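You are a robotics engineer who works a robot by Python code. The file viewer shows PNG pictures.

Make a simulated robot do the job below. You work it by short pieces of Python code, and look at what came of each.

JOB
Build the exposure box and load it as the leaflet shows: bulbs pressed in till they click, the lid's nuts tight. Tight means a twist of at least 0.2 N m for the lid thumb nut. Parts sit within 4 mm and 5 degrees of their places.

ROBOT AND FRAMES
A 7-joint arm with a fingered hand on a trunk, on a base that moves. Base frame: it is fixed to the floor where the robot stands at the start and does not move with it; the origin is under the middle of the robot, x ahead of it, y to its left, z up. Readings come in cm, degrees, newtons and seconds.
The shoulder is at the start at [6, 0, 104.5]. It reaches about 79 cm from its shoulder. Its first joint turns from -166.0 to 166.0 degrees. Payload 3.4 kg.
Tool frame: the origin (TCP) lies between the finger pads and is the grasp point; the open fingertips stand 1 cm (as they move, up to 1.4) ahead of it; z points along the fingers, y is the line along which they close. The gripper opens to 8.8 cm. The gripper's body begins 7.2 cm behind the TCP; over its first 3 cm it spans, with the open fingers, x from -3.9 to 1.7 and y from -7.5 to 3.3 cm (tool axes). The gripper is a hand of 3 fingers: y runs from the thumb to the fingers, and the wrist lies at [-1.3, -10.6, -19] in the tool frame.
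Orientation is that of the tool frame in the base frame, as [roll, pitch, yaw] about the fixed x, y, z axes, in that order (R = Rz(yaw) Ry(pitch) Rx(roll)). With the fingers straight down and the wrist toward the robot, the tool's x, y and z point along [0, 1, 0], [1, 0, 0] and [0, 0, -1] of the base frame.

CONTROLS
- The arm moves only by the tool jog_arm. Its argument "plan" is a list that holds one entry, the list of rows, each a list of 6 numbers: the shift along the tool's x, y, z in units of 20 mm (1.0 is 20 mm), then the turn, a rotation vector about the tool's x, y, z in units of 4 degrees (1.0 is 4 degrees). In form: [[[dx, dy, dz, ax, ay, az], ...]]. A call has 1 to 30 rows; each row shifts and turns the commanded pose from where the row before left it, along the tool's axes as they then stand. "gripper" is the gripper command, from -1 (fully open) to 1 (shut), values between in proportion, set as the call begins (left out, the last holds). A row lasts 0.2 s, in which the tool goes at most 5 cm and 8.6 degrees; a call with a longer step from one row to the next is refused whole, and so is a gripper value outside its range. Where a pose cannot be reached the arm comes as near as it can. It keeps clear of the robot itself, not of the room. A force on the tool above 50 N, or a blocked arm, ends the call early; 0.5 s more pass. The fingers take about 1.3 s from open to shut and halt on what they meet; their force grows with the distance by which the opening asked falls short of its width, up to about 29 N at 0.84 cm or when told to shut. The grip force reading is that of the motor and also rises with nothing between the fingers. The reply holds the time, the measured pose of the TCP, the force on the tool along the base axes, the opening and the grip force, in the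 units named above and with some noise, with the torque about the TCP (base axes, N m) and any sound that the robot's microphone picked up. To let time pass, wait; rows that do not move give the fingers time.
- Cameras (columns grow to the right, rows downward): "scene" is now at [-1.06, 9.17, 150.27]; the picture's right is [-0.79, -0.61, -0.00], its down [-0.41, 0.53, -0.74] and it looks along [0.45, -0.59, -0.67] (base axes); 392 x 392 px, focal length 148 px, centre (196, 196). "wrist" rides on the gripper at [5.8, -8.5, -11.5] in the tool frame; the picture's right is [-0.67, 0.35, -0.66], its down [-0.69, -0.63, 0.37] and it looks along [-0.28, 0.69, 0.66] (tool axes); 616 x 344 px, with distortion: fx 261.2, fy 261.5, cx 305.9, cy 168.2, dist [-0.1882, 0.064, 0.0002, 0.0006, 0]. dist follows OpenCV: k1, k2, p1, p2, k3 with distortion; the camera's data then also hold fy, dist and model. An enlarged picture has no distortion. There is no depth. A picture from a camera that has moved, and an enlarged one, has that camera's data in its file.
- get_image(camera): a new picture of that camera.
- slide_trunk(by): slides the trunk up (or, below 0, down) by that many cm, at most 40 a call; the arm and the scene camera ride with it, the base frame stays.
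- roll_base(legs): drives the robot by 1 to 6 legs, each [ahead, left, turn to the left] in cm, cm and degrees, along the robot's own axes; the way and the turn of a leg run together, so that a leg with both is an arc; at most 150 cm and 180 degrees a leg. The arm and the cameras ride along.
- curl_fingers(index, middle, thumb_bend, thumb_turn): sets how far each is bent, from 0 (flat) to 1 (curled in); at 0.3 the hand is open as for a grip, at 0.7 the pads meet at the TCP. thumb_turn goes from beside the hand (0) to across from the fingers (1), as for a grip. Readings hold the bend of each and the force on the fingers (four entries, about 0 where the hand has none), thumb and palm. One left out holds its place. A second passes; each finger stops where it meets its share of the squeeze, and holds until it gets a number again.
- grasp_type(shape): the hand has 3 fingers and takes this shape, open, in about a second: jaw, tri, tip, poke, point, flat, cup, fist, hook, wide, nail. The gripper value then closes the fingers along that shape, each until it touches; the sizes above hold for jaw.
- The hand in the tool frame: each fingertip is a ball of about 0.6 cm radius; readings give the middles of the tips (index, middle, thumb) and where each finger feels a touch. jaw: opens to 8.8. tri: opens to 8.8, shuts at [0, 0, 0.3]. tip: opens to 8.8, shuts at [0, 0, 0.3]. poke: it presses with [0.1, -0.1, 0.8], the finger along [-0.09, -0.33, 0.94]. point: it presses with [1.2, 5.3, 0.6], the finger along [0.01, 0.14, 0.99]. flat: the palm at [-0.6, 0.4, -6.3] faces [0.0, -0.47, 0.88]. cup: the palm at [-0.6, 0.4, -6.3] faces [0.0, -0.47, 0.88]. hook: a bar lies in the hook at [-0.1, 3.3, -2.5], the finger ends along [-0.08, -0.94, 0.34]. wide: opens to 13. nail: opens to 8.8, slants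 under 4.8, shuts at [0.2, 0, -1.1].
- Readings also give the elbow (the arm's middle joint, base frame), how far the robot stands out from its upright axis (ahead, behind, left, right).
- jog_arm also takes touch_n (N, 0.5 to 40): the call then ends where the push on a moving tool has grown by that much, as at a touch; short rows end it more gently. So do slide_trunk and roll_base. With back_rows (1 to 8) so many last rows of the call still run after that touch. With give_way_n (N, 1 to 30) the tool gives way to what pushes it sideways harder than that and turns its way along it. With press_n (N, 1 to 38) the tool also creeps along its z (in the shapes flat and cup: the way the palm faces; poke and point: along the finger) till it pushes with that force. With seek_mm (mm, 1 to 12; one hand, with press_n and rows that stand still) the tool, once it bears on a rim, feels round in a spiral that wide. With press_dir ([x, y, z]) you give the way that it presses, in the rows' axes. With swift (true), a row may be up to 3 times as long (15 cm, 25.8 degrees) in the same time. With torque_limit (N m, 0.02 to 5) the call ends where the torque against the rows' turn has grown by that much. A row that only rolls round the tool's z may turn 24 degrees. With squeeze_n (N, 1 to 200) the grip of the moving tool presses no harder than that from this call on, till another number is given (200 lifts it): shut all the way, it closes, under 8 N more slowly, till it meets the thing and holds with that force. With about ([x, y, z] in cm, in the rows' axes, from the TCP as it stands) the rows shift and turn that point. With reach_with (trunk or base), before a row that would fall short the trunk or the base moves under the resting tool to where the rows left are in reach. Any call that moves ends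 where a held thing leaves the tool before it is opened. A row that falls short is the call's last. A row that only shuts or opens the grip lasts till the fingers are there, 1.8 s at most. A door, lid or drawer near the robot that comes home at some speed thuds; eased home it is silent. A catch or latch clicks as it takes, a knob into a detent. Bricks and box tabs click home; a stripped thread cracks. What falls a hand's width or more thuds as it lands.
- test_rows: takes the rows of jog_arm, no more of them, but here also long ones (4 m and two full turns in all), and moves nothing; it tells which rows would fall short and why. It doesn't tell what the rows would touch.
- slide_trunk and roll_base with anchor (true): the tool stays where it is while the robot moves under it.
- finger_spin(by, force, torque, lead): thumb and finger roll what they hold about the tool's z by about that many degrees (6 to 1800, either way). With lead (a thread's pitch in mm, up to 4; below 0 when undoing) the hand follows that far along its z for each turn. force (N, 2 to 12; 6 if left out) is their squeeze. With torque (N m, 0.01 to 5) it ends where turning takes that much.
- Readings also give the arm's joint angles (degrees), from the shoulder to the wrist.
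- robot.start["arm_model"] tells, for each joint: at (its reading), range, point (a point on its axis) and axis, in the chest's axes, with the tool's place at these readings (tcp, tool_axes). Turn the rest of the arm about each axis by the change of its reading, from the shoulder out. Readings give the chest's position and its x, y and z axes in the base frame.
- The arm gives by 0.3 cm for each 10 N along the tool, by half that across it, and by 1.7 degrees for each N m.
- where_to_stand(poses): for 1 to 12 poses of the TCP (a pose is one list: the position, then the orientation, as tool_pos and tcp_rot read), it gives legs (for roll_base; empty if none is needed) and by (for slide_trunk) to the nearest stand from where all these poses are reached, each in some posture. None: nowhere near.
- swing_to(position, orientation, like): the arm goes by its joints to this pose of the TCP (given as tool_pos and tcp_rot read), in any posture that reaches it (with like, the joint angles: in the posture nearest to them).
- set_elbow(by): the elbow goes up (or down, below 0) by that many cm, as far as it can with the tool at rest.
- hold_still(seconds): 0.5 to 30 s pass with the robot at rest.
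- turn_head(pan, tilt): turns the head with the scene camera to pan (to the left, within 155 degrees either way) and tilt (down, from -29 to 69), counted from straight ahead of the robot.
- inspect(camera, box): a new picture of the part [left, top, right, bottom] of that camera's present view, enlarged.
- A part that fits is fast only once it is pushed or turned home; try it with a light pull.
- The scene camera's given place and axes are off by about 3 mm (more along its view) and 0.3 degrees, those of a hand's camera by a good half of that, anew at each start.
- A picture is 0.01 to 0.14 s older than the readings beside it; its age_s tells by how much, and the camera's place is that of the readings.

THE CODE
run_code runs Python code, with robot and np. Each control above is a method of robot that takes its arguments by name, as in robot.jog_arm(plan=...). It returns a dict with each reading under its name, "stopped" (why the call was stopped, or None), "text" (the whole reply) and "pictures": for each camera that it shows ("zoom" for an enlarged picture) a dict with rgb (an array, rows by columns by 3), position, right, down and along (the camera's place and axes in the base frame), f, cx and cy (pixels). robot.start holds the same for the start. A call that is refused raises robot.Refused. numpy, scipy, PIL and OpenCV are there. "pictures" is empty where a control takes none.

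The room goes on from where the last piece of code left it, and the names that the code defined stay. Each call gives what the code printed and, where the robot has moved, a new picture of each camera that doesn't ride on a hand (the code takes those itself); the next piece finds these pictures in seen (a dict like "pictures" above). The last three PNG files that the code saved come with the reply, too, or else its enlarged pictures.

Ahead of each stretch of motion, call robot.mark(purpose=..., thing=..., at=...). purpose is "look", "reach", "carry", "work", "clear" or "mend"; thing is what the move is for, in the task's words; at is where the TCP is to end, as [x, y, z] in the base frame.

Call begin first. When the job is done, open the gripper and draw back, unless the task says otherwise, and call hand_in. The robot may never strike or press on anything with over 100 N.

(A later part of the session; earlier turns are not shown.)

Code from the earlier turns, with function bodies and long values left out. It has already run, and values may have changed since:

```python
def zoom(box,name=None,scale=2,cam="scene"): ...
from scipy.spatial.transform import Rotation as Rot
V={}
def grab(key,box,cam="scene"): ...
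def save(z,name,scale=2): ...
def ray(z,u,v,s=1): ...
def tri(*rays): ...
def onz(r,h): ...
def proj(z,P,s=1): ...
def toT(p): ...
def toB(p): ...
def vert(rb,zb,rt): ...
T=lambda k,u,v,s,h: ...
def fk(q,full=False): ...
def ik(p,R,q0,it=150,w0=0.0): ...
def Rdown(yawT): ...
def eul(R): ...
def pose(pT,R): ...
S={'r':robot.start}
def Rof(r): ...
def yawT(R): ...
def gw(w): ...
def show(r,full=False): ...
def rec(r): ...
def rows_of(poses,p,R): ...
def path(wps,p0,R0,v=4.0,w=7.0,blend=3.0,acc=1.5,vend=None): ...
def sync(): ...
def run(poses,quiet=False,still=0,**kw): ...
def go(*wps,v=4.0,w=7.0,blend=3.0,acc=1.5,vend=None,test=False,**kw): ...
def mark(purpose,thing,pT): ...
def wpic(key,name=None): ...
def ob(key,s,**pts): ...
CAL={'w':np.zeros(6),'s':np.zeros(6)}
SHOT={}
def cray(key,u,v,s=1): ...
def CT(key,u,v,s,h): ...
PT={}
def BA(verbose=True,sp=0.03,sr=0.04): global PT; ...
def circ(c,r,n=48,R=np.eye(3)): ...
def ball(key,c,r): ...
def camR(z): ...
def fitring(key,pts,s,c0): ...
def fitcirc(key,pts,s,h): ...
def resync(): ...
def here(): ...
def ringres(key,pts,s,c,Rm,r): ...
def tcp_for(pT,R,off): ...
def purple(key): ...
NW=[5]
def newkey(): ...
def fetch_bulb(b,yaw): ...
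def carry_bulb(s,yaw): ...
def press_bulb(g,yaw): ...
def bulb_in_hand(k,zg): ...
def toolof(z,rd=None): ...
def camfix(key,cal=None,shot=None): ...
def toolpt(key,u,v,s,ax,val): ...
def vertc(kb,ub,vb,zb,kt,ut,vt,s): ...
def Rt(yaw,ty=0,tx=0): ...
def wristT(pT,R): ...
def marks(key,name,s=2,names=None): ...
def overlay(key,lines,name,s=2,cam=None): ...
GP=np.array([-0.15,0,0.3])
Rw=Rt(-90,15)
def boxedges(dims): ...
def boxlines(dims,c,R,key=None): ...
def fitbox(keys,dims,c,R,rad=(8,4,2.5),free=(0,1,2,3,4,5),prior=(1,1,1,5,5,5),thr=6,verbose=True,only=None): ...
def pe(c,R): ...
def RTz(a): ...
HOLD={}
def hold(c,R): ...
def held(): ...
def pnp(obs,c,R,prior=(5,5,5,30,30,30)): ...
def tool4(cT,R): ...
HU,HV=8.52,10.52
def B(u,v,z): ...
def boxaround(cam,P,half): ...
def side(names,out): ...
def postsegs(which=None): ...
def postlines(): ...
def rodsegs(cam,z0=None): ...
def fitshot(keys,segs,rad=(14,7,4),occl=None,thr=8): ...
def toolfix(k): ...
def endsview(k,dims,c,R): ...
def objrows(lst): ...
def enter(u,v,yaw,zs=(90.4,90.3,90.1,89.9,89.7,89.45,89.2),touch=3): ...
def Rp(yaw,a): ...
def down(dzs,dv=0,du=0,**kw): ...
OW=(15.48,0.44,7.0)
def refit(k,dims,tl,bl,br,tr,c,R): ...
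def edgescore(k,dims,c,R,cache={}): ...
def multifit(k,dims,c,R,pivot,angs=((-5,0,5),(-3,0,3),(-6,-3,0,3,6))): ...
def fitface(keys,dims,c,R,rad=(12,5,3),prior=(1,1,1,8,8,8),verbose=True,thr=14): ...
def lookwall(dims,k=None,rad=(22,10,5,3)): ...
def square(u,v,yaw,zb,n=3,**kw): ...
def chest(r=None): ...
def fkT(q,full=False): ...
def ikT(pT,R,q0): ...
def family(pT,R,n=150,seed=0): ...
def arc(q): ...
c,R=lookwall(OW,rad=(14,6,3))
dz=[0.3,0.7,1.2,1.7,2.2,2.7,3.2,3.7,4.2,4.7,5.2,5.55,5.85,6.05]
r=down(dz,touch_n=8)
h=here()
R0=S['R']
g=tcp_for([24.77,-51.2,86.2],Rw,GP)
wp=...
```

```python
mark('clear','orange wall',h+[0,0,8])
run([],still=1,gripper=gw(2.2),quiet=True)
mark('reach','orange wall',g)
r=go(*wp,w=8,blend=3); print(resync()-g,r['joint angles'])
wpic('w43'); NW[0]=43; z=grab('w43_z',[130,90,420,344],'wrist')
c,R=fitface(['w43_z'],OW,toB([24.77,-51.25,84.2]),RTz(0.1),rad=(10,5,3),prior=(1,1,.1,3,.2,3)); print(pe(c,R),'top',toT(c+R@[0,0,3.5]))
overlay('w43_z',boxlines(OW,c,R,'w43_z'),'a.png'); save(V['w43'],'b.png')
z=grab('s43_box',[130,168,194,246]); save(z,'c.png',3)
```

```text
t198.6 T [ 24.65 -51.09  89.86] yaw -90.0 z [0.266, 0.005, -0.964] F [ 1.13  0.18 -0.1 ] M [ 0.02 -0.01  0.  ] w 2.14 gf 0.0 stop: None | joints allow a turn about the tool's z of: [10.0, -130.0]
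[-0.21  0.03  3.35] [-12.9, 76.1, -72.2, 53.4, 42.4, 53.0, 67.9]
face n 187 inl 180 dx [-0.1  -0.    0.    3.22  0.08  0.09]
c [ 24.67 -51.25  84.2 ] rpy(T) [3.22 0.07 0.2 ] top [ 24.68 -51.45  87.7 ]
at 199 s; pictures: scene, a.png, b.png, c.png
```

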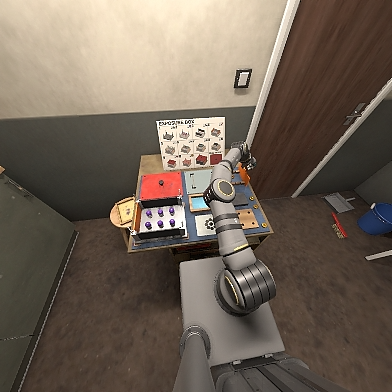

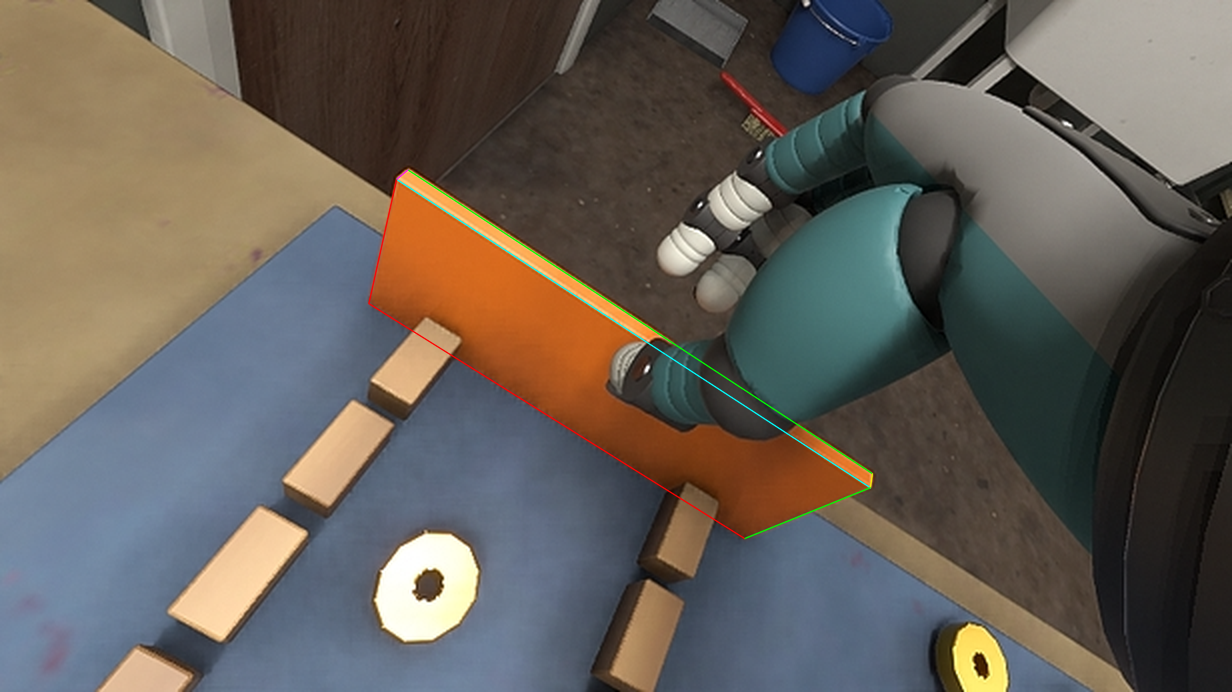

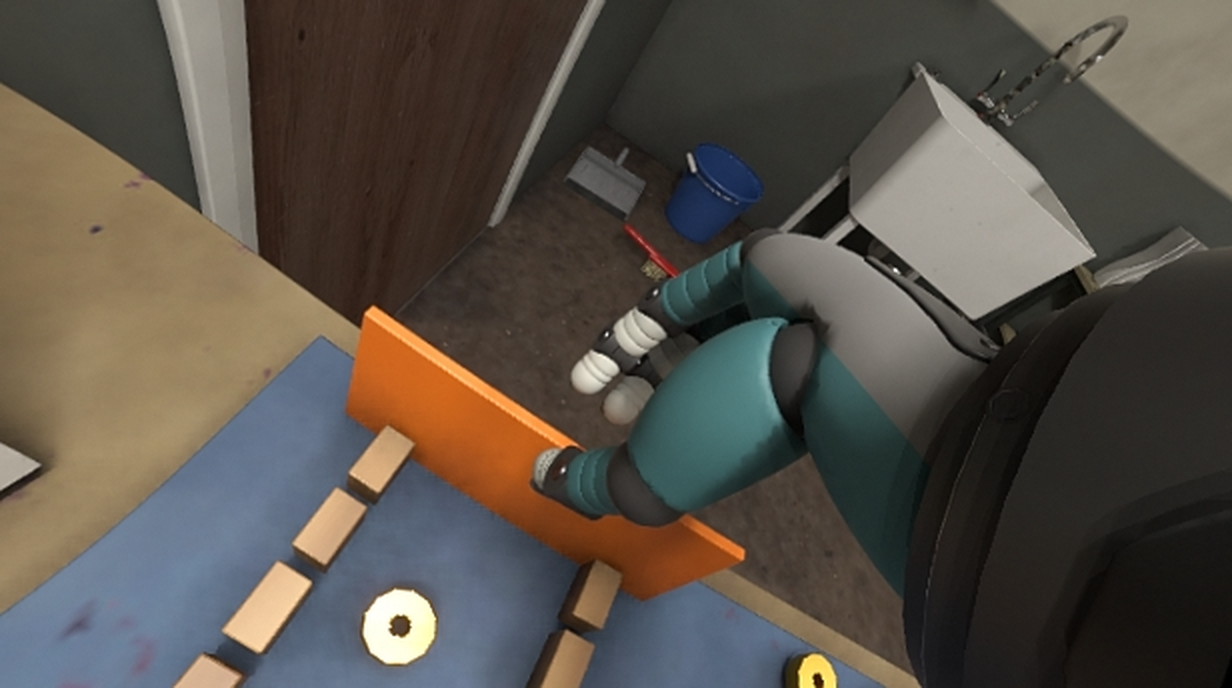

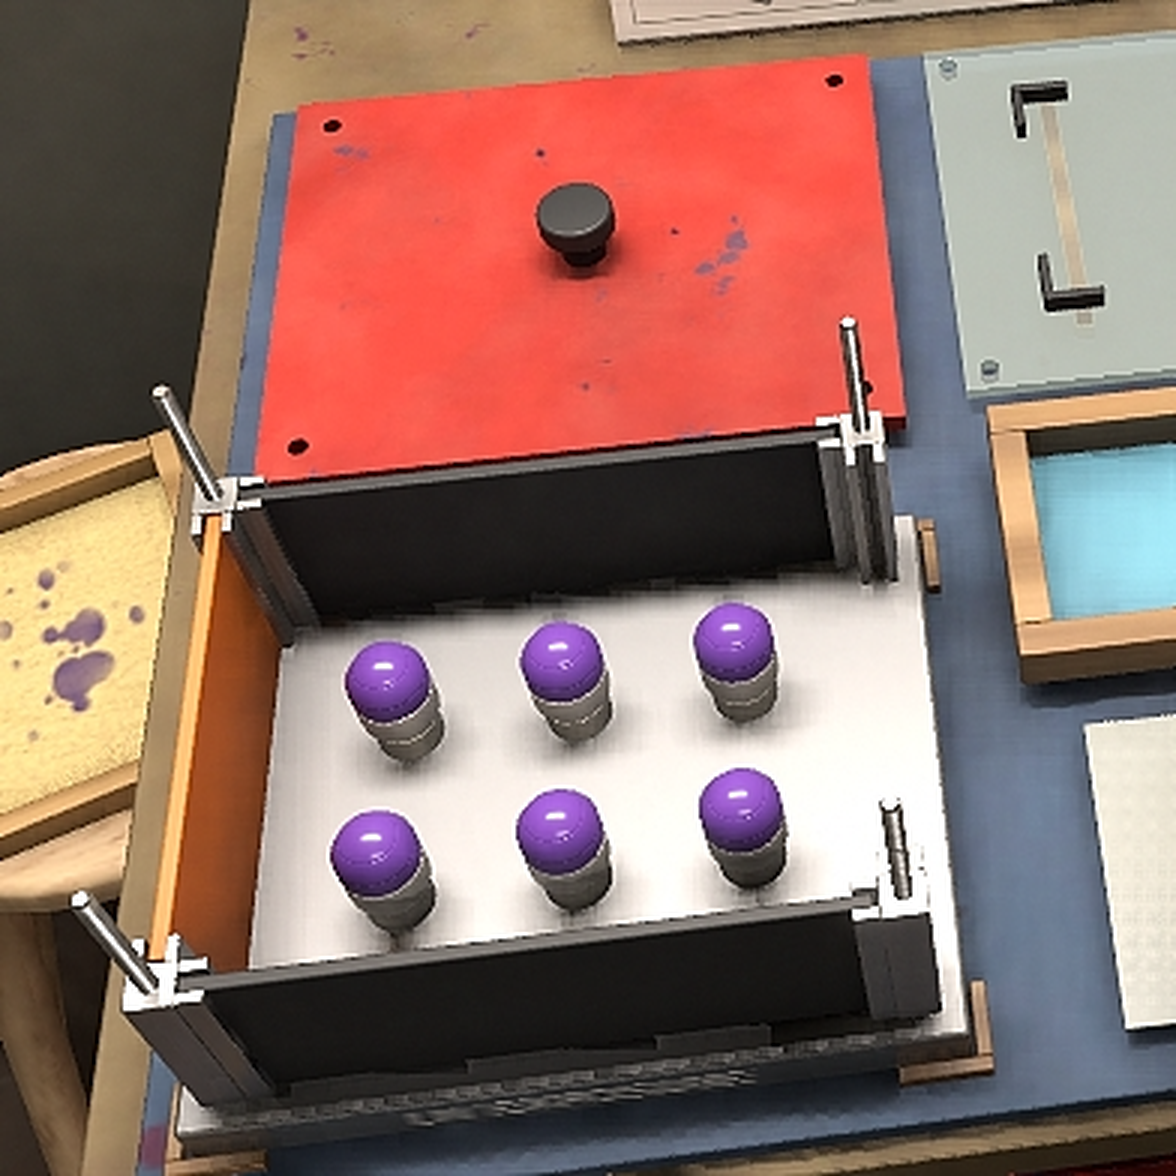

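```python
ob('w43_z',2,n4=(429,585),n1=(980,665))
g=tcp_for([24.67,-51.36,86.2],Rw,GP)
r=go((g,Rw),v=2,squeeze_n=12); print(resync()-g)
r=rec(robot.curl_fingers(index=0.725,middle=0.712,thumb_bend=0.725)); show(r); print(r['bend'],r['finger forces'],r['fingertips'])
resync(); hold(c,R)
HOLD['R']=Rot.from_euler('xyz',[177,-15,4],degrees=True).as_matrix(); HOLD['c']=np.array([-0.7,0.03,2.1])
h=here(); mark('carry','orange wall',[-0.6,-11,88.7])
wp=[(h+[0,0,10],Rw),tool4([6,-22,101.5],Rp(0,0)),tool4(B(0,-HV,100.8),Rp(0,0))]
go(*wp,test=True)
r=go(*wp,blend=3,still=1); print(r['joint angles'],r['finger forces'])
resync(); wpic('w44'); z=grab('w44_z',[130,90,420,344],'wrist'); NW[0]=44
c,R=fitface(['w44_z'],OW,*held(),rad=(14,6,3)); print(pe(c,R)); overlay('w44_z',boxlines(OW,c,R,'w44_z')+postlines(),'a.png')
```

```text
t199.7 T [ 24.83 -51.42  86.46] yaw -89.9 z [0.254, -0.001, -0.967] F [0.05 0.13 1.  ] M [0.03 0.03 0.02] w 2.14 gf 0.0 stop: None | joints allow a turn about the tool's z of: [10.0, -130.0]
[ 0.1  -0.07 -0.06]
t201.1 T [ 24.87 -51.39  86.48] yaw -89.8 z [0.255, -0.001, -0.967] F [0.84 2.03 1.  ] M [ 0.   -0.01  0.03] w 0.0 gf 10.6 stop: None | mean force: [0.5, 0.96, 0.5] / touch: [[0.47, 0.21, 0.18], [-0.89, 0.21, 0.36], [-0.01, -0.3, 0.28]]
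[0.7, 0.7, 0.7, 1.0] [4.6, 4.7, 0.0, 0.1, 11.2, 0.0] [[0.38, 0.6, 0.4], [-0.87, 0.61, 0.27], [-0.01, -0.65, 0.26]]
17 every row is in reach
fingertips at the last pose, as now bent (base frame): [[52.0, -17.7, 102.8], [50.9, -17.2, 102.4], [52.1, -16.3, 102.7]]
t205.1 T [ -0.47 -11.12 102.98] yaw -86.5 z [0.262, 0.045, -0.964] F [-0.16 -0.62 -0.4 ] M [ 0.02  0.01 -0.02] w 0.0 gf 10.8 stop: None | touch: [[0.58, 0.21, 0.25], [-0.82, 0.24, 0.37], [-0.06, -0.31, 0.28]] / joints allow a turn about the tool's z of: [90.0, -10.0]
[-106.5, 69.7, -107.0, 104.1, 32.0, 82.8, 88.1] [5.9, 5.0, 0.0, 0.0, 10.7, 0.0]
face n 196 inl 190 dx [-0.03  0.06 -0.11  4.09  1.19  2.22]
c [ -0.64 -10.98 100.69] rpy(T) [3.88 0.89 1.83]
at 205 s; pictures: scene, a.png
```

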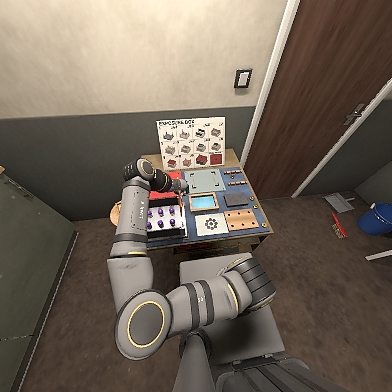

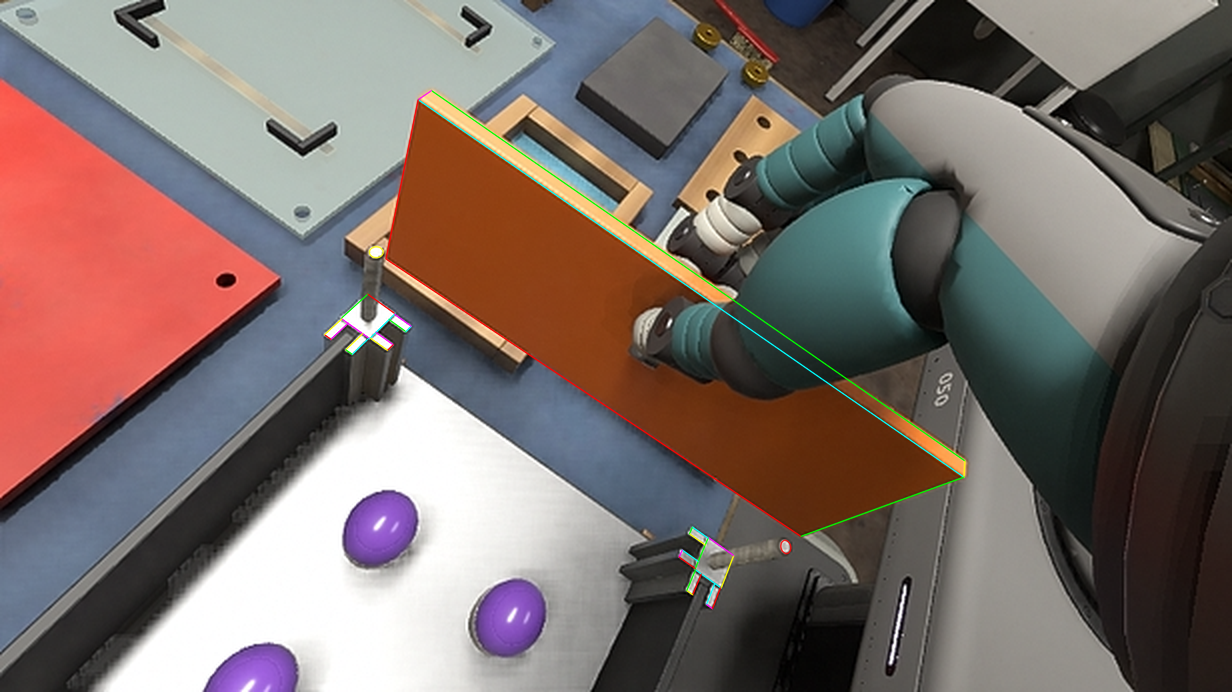

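```python
hold(c,R)
wp=[tool4(B(0,-HV,99.5),Rp(0,0)),tool4(B(0,-HV,93.95),Rp(0,0))]
go(*wp,tool4(B(0,-HV,86.4),Rp(0,0)),test=True)
r=go(*wp,v=2.5,blend=0.5,vend=0.6,still=1); print(r['joint angles'],r['finger forces'],toT(r['elbow']))
c,R=lookwall(OW,rad=(10,5,3)); print(B(0,-HV,0))
```

```text
7 every row is in reach
fingertips at the last pose, as now bent (base frame): [[52.2, -17.6, 88.6], [50.8, -17.1, 88.2], [52.2, -16.2, 88.4]]
t206.6 T [ -0.4  -10.94  96.29] yaw -88.0 z [0.279, -0.026, -0.96] F [ 1.06  0.81 -0.5 ] M [-0.   -0.02 -0.01] w 0.0 gf 11.4 stop: None | touch: [[0.64, 0.2, 0.32], [-0.86, 0.22, 0.24], [-0.01, -0.25, 0.25]] / joints allow a turn about the tool's z of: [100.0, -10.0]
[-107.1, 77.9, -99.2, 108.2, 37.2, 78.0, 93.1] [5.7, 5.1, 0.0, 0.0, 10.6, 0.1] [-38.14  -1.93 110.66]
face n 196 inl 190 dx [ 0.01  0.   -0.01  0.    0.23 -0.23]
shot w45 [-0.01  0.09 -0.1  -0.   -0.01 -0.07] n 194 inl 182
face n 313 inl 303 dx [ 0.01  0.02  0.03  0.11 -0.15  0.01]
w45 c [ -0.52 -10.86  93.99] rpy(T) [0.28 0.18 0.24] bottom ends [  7.21 -10.81  90.46] [ -8.27 -10.88  90.51]
  hold [-0.74 -0.05  2.18] [-178.24  -16.29    1.93]
[ -0.57 -11.04   0.  ]
at 207 s; pictures: scene, a.png
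```

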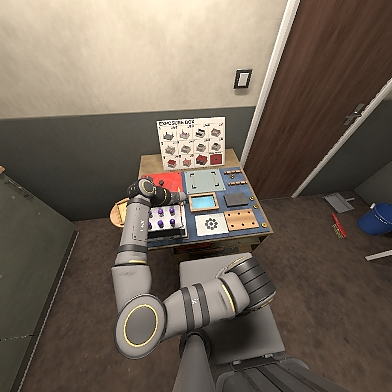

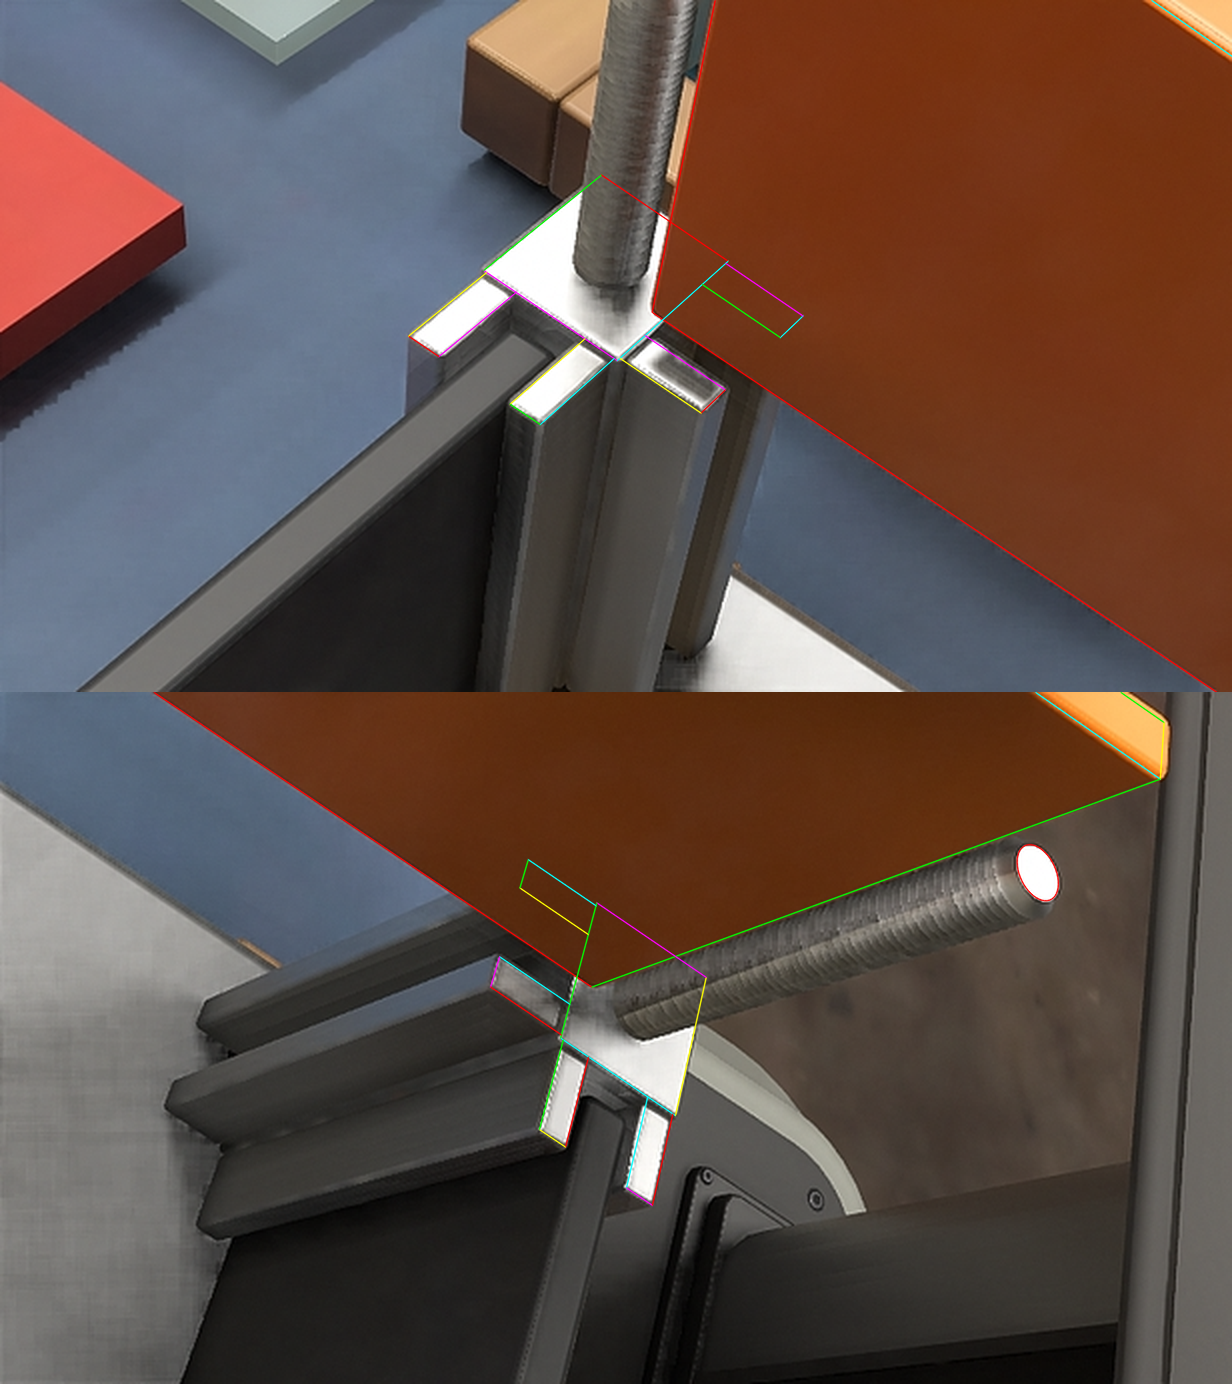

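```python
mark('work','orange wall',[-0.45,-11.1,88.7])
r=down([0.05,0.15,0.35,0.6,0.9,1.2,1.5],dv=-0.17,du=-0.04,touch_n=3)
c,R=lookwall(OW,rad=(14,6,3))
e1,e2=toT(c+R@[7.74,0,-3.5]),toT(c+R@[-7.74,0,-3.5])
if max(e1[2],e2[2])<89.4 and not r['stopped']:
    r=down([0.3,0.7,1.2,1.7,2.2,2.7,3.2,3.7,4.2,4.7,5.2,5.6,5.9,(e1[2]+e2[2])/2-82.85],touch_n=8); print(r['joint angles'],r['finger forces'])
    resync(); wpic('w47'); NW[0]=47; z=grab('w47_z',[130,60,420,344],'wrist'); overlay('w47_z',postlines(),'b.png'); save(V['w47'],'c.png')
```

```text
t208.6 T [ -0.56 -11.09  94.8 ] yaw -88.0 z [0.279, -0.026, -0.96] F [-0.28 -0.35 -1.7 ] M [ 0.    0.   -0.01] w 0.0 gf 11.1 stop: None | touch: [[0.54, 0.21, 0.28], [-0.97, 0.24, 0.31], [-0.03, -0.3, 0.31]] / joints allow a turn about the tool's z of: [100.0, -10.0]
face n 193 inl 180 dx [-0.   -0.03 -0.03 -0.56 -0.21 -0.06]
shot w46 [-0.02  0.08 -0.03 -0.   -0.    0.01] n 194 inl 183
face n 320 inl 294 dx [ 0.01  0.02  0.01  0.04  0.1  -0.2 ]
w46 c [ -0.66 -11.05  92.46] rpy(T) [-0.23  0.02 -0.05] bottom ends [  7.08 -11.07  88.96] [ -8.4  -11.06  88.97]
  hold [-0.74 -0.04  2.2 ] [-178.84  -16.19    2.21]
t211.8 T [ -0.44 -10.96  88.81] yaw -88.0 z [0.279, -0.026, -0.96] F [-0.76 -2.43 -1.3 ] M [ 0.   -0.01 -0.04] w 0.0 gf 11.6 stop: None | touch: [[0.59, 0.28, 0.28], [-0.85, 0.15, 0.26], [-0.01, -0.33, 0.21]] / joints allow a turn about the tool's z of: [110.0, -10.0]
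[-107.4, 82.4, -89.2, 111.5, 43.6, 70.9, 97.6] [6.5, 6.0, 0.0, 0.0, 10.2, 0.1]
at 212 s; pictures: scene, a.png, b.png, c.png
```

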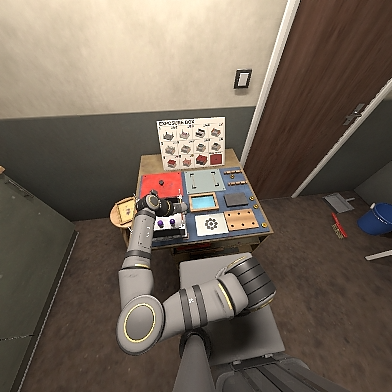

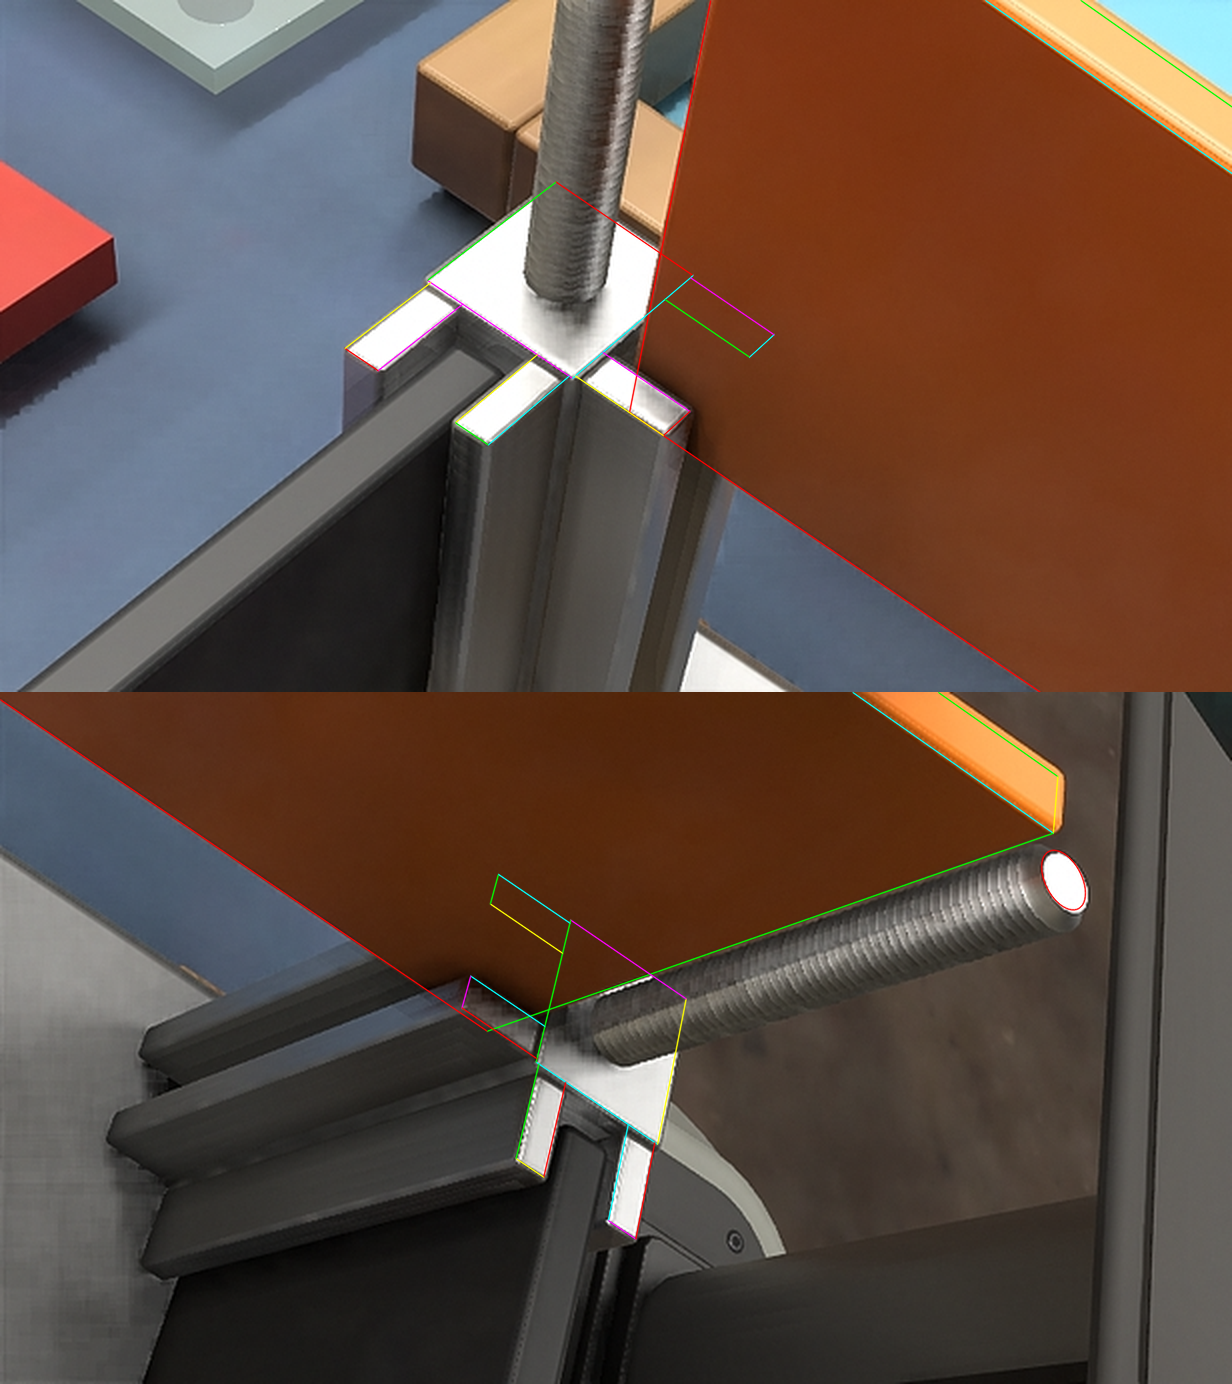

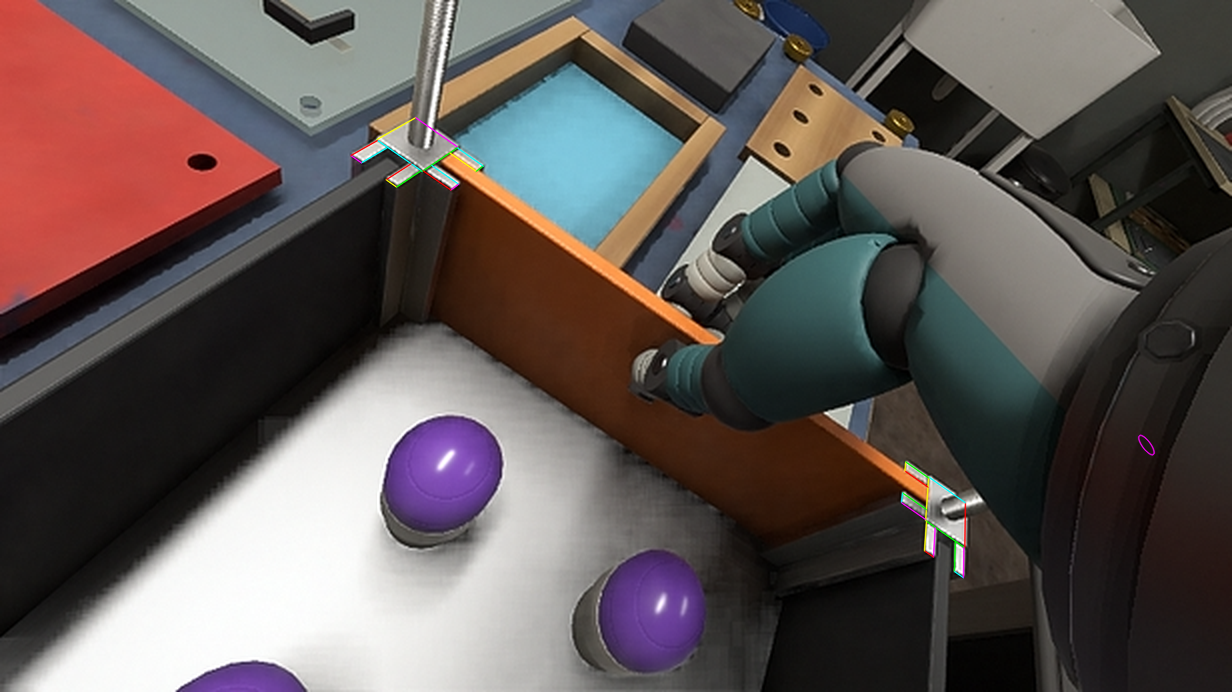

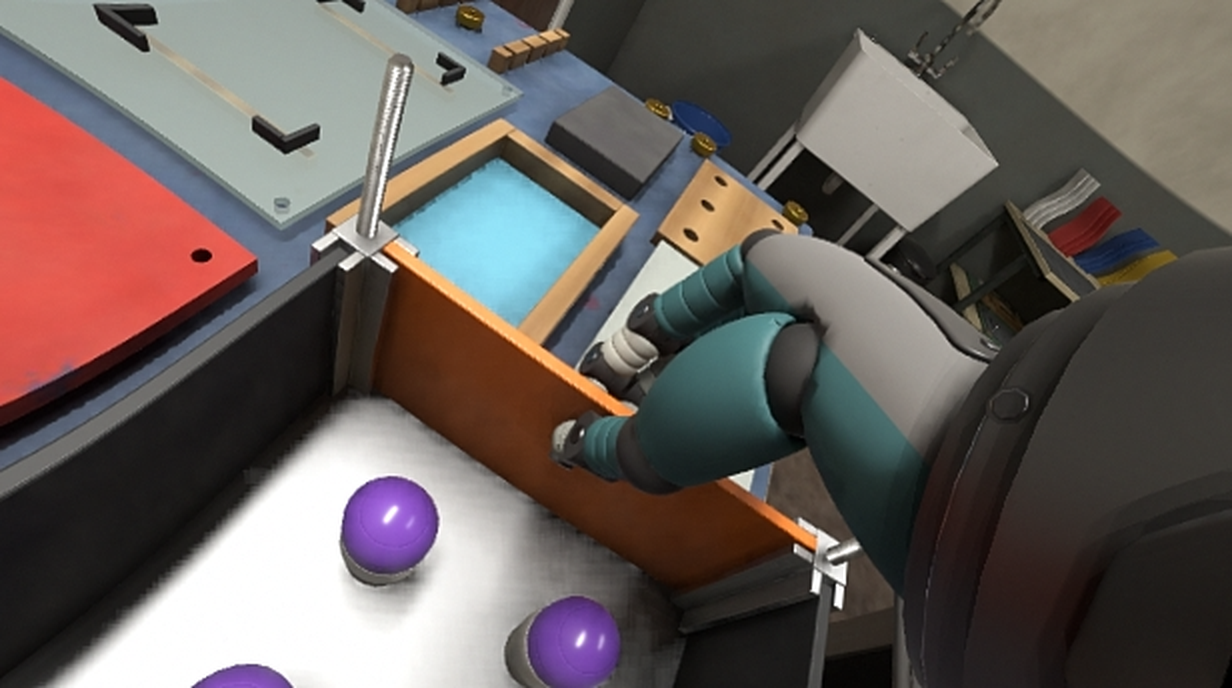

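```python
z=grab('w47_br',[110,45,175,120],'wrist'); save(z,'a.png')
z=grab('w47_nut',[195,0,300,60],'wrist'); save(z,'b.png')
```

```text
at 212 s; pictures: a.png, b.png
```

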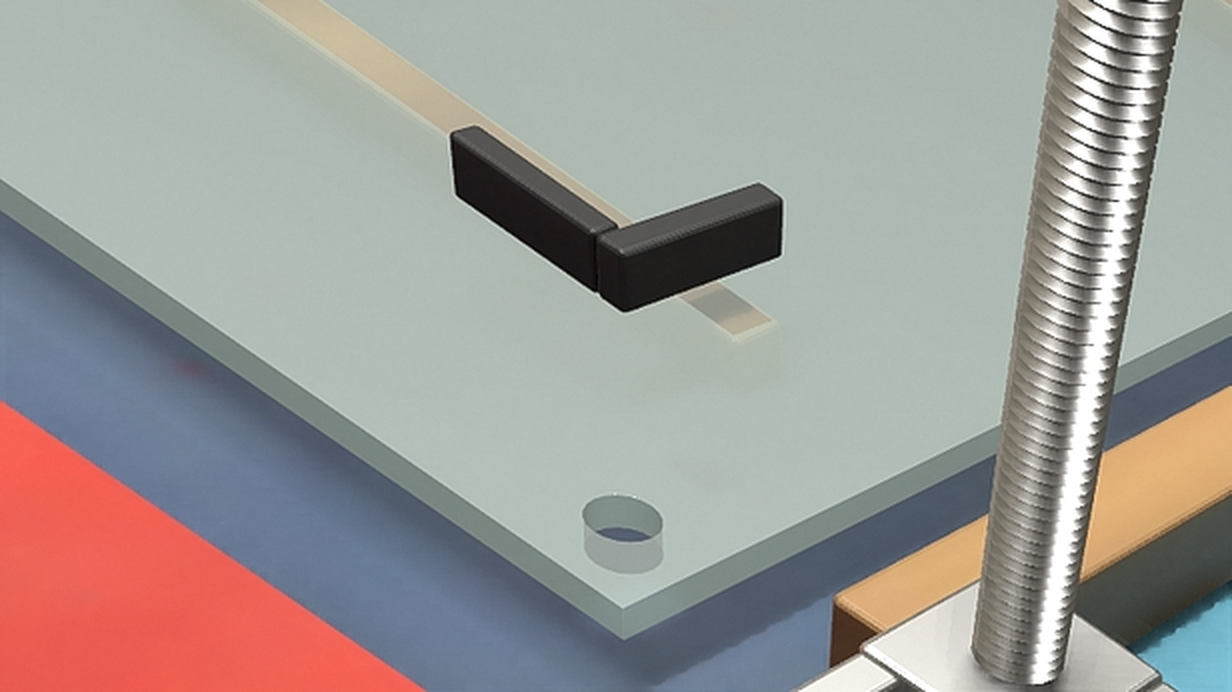

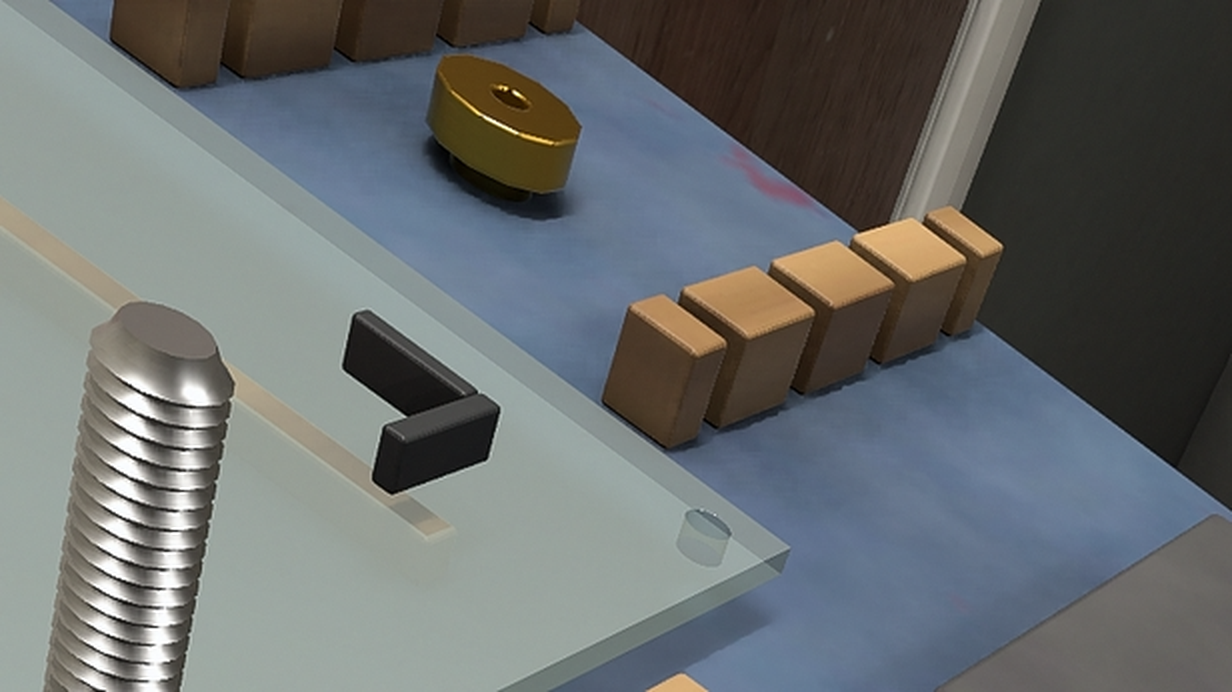

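```python
ob('w47_br',2,glNL=(623,607),glhNL=(623,518)); ob('w47_nut',2,glNR=(791,549),glhNR=(708,525),n4=(511,96),rodFR=(169,331))
ob('w44_z',2,glhNL=(301,211),glhFL=(25,12),lidhNR=(226,280),rodFR=(376,252),rodNR=(786,546)); ob('w38_z',2,glhNL=(87,99),glhNR=(483,357),glhFR=(638,158),padFL=(391,428),padNL=(218,635),padFR=(624,576),frFR=(315,319))
CAL0={k:v.copy() for k,v in CAL.items()}; PT0=dict(PT); SH0=dict(SHOT)
BA(sp=0.07,sr=0.05)
for n,p in PT.items():
    if n[:2] in('gl','br','ro','li','kn','n1','n2','n3','n4','fr','fi','pa','cF'): print(n,p)
zg=PT['glNL'][2]
print('thick',zg-vertc('w47_br',623,607,zg,'w47_br',624,640,2)[1],'bracket',vertc('w47_br',625,313,zg,'w47_br',624,252,2),vertc('w47_br',781,255,zg,'w47_br',782,198,2),'hole',np.linalg.norm(CT('w47_br',583,516,2,zg)-CT('w47_br',663,521,2,zg)))
```

```text
wrist [ 0.02  0.29 -0.22  0.01 -0.21 -0.06] +- [0.08 0.07 0.1  0.05 0.05 0.05]
scene [ 0.02 -0.23  0.49 -0.02  0.11 -0.27] +- [0.1  0.11 0.13 0.06 0.06 0.06]
s0 [-0.03 -0.01  0.03 -0.01 -0.02  0.  ]
s11 [ 0.02  0.02  0.    0.02  0.   -0.01]
s14 [ 0.02 -0.    0.01  0.    0.02 -0.01]
s3 [-0.01 -0.02 -0.03 -0.02 -0.    0.01]
w0 [ 0.09 -0.01  0.01  0.01  0.02  0.02]
w1 [ 0.03  0.02 -0.02 -0.    0.   -0.02]
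w10 [-0.09 -0.06  0.01  0.01 -0.02  0.  ]
w11 [-0.02  0.01 -0.   -0.   -0.02  0.01]
w14 [-0.05  0.08 -0.01 -0.02 -0.    0.01]
w15 [ 0.13 -0.04  0.06  0.01  0.02 -0.01]
w2 [-0.   -0.02 -0.01  0.02 -0.01 -0.02]
w25 [ 0.06  0.    0.02  0.    0.01 -0.  ]
w3 [-0.05 -0.02 -0.04 -0.01 -0.01  0.02]
w38 [-0.07  0.04 -0.05 -0.01 -0.03 -0.02]
w43 [ 0.01 -0.07  0.03  0.01  0.01  0.01]
w44 [-0.    0.02 -0.02 -0.01  0.01  0.01]
w47 [-0.06  0.05 -0.01 -0.02 -0.04 -0.  ]
w6 [-0.06 -0.03 -0.    0.02  0.02 -0.03]
w7 [ 0.04 -0.01  0.01  0.    0.01 -0.  ]
w8 [ 0.06  0.02  0.01 -0.    0.01 -0.  ]
w9 [ 0.    0.07 -0.01 -0.01  0.   -0.  ]
  res s11_glass brNRi [1.93 0.21]
  res w0_film glFL [-1.99 -0.3 ]
  res w11_walls n4 [-1.72 -0.47]
brFL [ 30.91 -18.32  82.98]
brFLi [ 30.91 -20.74  82.98]
brFR [ 30.97 -34.39  82.98]
brNL [ 18.97 -18.35  82.98]
brNLi [ 18.86 -20.74  82.98]
brNR [ 18.88 -34.43  82.98]
brNRi [ 18.92 -32.07  82.98]
cFLa [ 7.27 10.66 89.83]
cFLi [ 7.31  9.33 89.83]
cFRi [  7.37 -10.35  89.83]
filmC [ -5.14 -24.91  81.84]
filmFL [  0.43 -17.52  81.83]
filmFR [  0.24 -32.48  81.84]
filmNL [-10.54 -17.42  81.84]
filmNR [-10.72 -32.36  81.84]
frFL [ 13.34 -15.53  83.55]
frFR [ 13.37 -30.46  83.55]
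frNL [  2.46 -15.58  83.55]
frNR [  2.53 -30.49  83.55]
glFL [ 34.4  -14.86  82.08]
glFR [ 34.45 -37.89  82.08]
glNL [ 15.39 -14.89  82.08]
glNR [ 15.44 -37.91  82.08]
glhFL [ 33.39 -15.84  82.08]
glhFR [ 33.44 -36.85  82.08]
glhNL [ 16.4  -15.88  82.08]
glhNR [ 16.44 -36.9   82.09]
knob [24.26 -0.51 84.81]
lidhFL [32.71 10.12 82.49]
lidhFR [ 32.73 -10.91  82.5 ]
lidhNL [15.64 10.05 82.49]
lidhNR [ 15.68 -10.96  82.49]
n1 [  7.58 -51.02  82.24]
n2 [  1.99 -51.05  82.24]
n3 [ -9.25 -51.02  82.24]
n4 [ 25.82 -44.96  82.25]
padFL [ 11.68 -35.58  82.77]
padFR [ 11.7  -47.48  82.77]
padNL [  3.79 -35.65  82.78]
padNR [  3.82 -47.47  82.78]
rodFL [ 7.89 10.04 95.25]
rodFR [  7.99 -11.    95.25]
rodNL [-9.13  9.98 95.26]
rodNR [ -9.07 -11.06  95.26]
thick 0.49989858493889017 bracket (array([ 18.9 , -18.4 ,  82.08]), np.float64(82.95), np.float64(0.0)) (array([ 18.92, -20.75,  82.08]), np.float64(82.92), np.float64(0.01)) hole 0.7415985660311113
at 212 s; pictures: none, as the robot has not moved
```

```python
p,R=toolof(V['w11'])
for n,a,b in [('mid tip',(780,232),(905,510)),('mid DIP',(812,172),(950,468)),('mid PIP',(862,75),(1040,400)),('idx tip',(700,195),(850,462)),('th MP',(617,192),None)]:
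    if b: q,e=tri(cray('s11_walls',*a,3),cray('w11_walls',*b,2)); print(n,R.T@(q-p),e)
print(V['w11']['read']['fingertips'])
p,R=toolof(V['w0'])
for n,a,b in [('thumb base',(800,450),('w0',800,372)),('metacarpal mid',(800,570),('w0',712,420))]:
    q,e=tri(cray('s0_hand',*a,3),cray(*b,2)); print(n,R.T@(q-p),e)
for n,uv,x in [('mid PIP',(215,455),-0.6),('mid DIP',(180,585),-0.4),('mid MCP',(435,295),-1.3),('meta inner top',(690,470),0.3),('meta inner',(684,530),0.3),('meta inner2',(720,640),0.2),('palm edge',(560,463),0.8),('palm edge2',(690,447),0.8),('meta outer',(917,600),0.3)]:
    o,d=cray('s0_hand',*uv,3); o=R.T@(o-p); d=R.T@d; print(n,o+d*(x-o[0])/d[0])
print('view dir in tool',d)
for n,uv in dict(nl=(381,670),nr=(444,716),fl=(259,340),fr=(320,382)).items(): print(n,CT('s11_walls',*uv,3,82.75))
print('block',vertc('w47_nut',670,448,80.75,'w47_nut',697,357,2))
for uv in [(317,785),(945,718),(247,350),(827,295)]: print('spacer',CT('s11_glass',*uv,3,81.55))
```

```text
mid tip [-0.99  2.64  0.57] 0.05
mid DIP [-1.    3.4  -0.28] 0.09
mid PIP [-1.06  4.26 -2.04] 0.28
idx tip [0.5  2.54 0.52] 0.0
[[0.57, 2.55, 0.29], [-0.97, 2.67, 0.41], [-0.03, -2.62, 0.33]]
thumb base [ 0.88 -2.38 -7.89] 0.06
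metacarpal mid [ 0.77 -2.7  -6.12] 0.01
mid PIP [-0.6   5.65 -3.1 ]
mid DIP [-0.4   5.78 -0.92]
mid MCP [-1.3   3.29 -6.33]
meta inner top [ 0.3  -0.98 -6.51]
meta inner [ 0.3  -1.08 -5.64]
meta inner2 [ 0.2  -1.82 -4.21]
palm edge [ 0.8   0.45 -6.25]
palm edge2 [ 0.8  -1.07 -7.2 ]
meta outer [ 0.3  -4.   -6.01]
view dir in tool [-0.78  0.2   0.6 ]
nl [ 20.26 -40.38  82.75]
nr [ 18.84 -41.32  82.75]
fl [ 30.3  -40.35  82.75]
fr [ 28.82 -41.34  82.75]
block (array([ 19.16, -40.78,  80.75]), np.float64(82.38), np.float64(0.02))
spacer [ 18.41 -19.78  81.55]
spacer [ 18.53 -32.79  81.55]
spacer [ 31.08 -19.86  81.55]
spacer [ 31.16 -32.9   81.55]
at 212 s; pictures: none, as the robot has not moved
```

```python
print(here())
print(S['r']['text'])
```

```text
[ -0.47 -11.    88.8 ]
time: 211.8
tool_pos: [51.77, -16.95, 88.81]
tcp_rot: [177.8, -16.1, -21.8]
contact_force: [-1.7, -1.9, -1.3]
ft_torque: [0.0, -0.01, -0.04]
grip_width: 0.0
gripper_force: 11.6
shape: fingers
bend: [0.7, 0.7, 0.7, 1.0]
finger forces: [6.5, 6.0, 0.0, 0.0, 10.2, 0.1]
fingertips: [[0.59, 0.52, 0.25], [-1.02, 0.66, 0.28], [-0.01, -0.65, 0.26]]
touch: [[0.59, 0.28, 0.28], [-0.85, 0.15, 0.26], [-0.01, -0.33, 0.21]]
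joint angles: [-107.4, 82.4, -89.2, 111.5, 43.6, 70.9, 97.6]
elbow: [21.48, 7.36, 107.82]
joints allow a turn about the tool's z of: [110.0, -10.0]
trunk travel left (down, up): [-51.7, 7.3]
robot x, y, heading: [9.34, -15.25, -24.4]
stands out: [43.1, 26.8, 33.6, 28.1]
chest position: [9.0, -15.28, 104.34]
chest axes: [[0.9123, -0.4096, 0.0006], [0.4096, 0.9123, -0.0011], [-0.0001, 0.0012, 1.0]]
head pan, tilt: [-8.0, 52.0]
at 212 s; pictures: none, as the robot has not moved
```

```python
z=robot.get_image(camera='scene')['pictures']['scene']
save(z,'a.png',3)
```

```text
at 212 s; pictures: a.png
```

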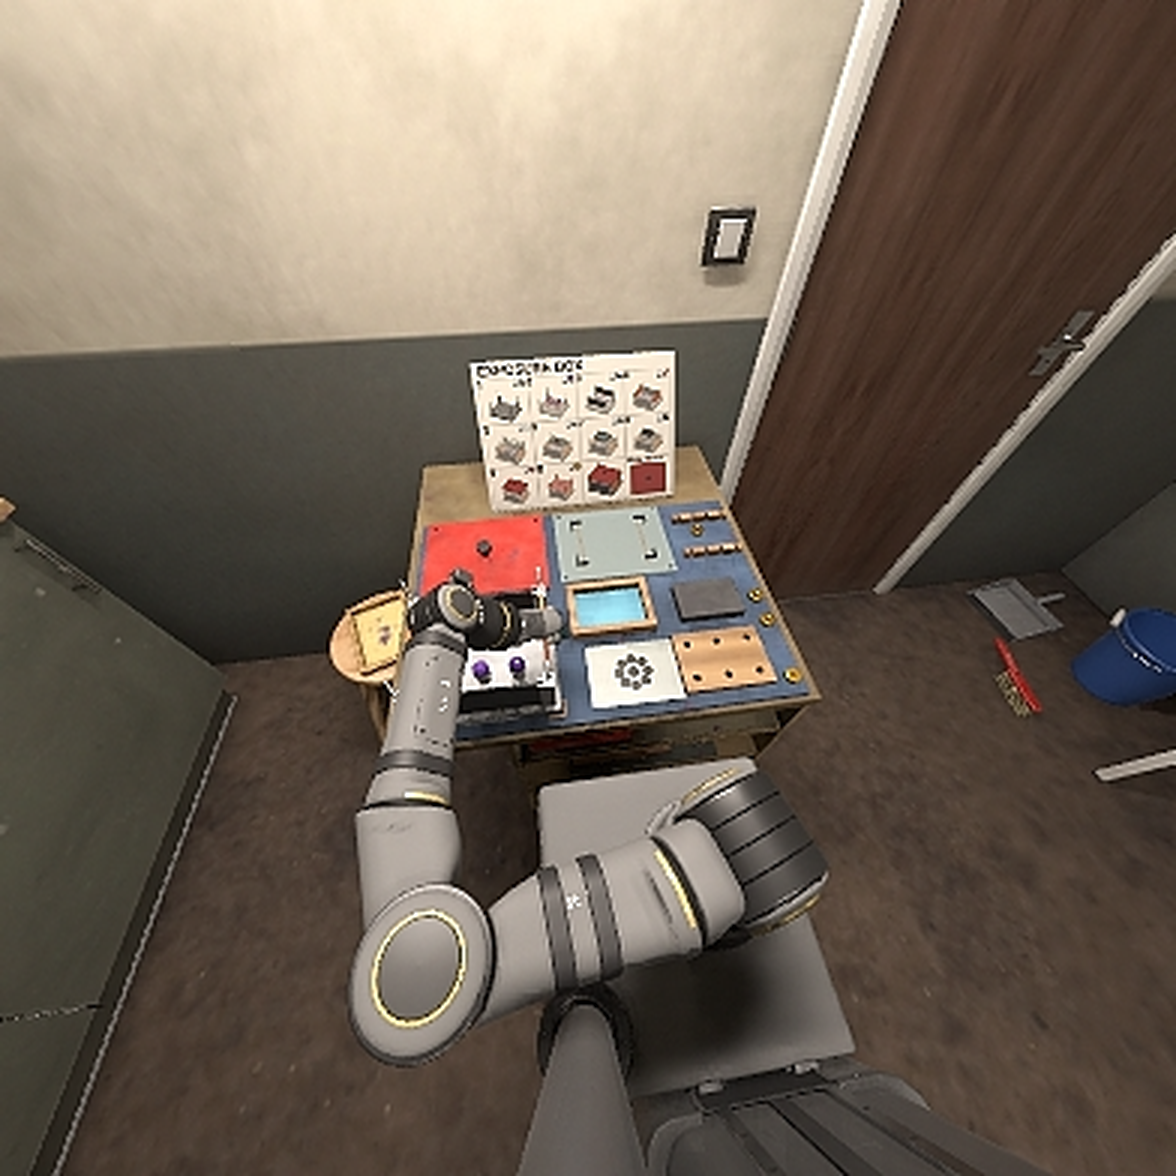

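```python
z=grab('s60_g',[176,160,256,212]); save(z,'a.png',3)
z=grab('s60_l',[152,112,232,174]); save(z,'b.png',3)
print([k for k in V if k.startswith('s')][-10:])
```

```text
['s12_walls', 's14_z', 's19_z', 's25_box', 's26_walls', 's28_z', 's36_box', 's43_box', 's60_g', 's60_l']
at 212 s; pictures: a.png, b.png
```

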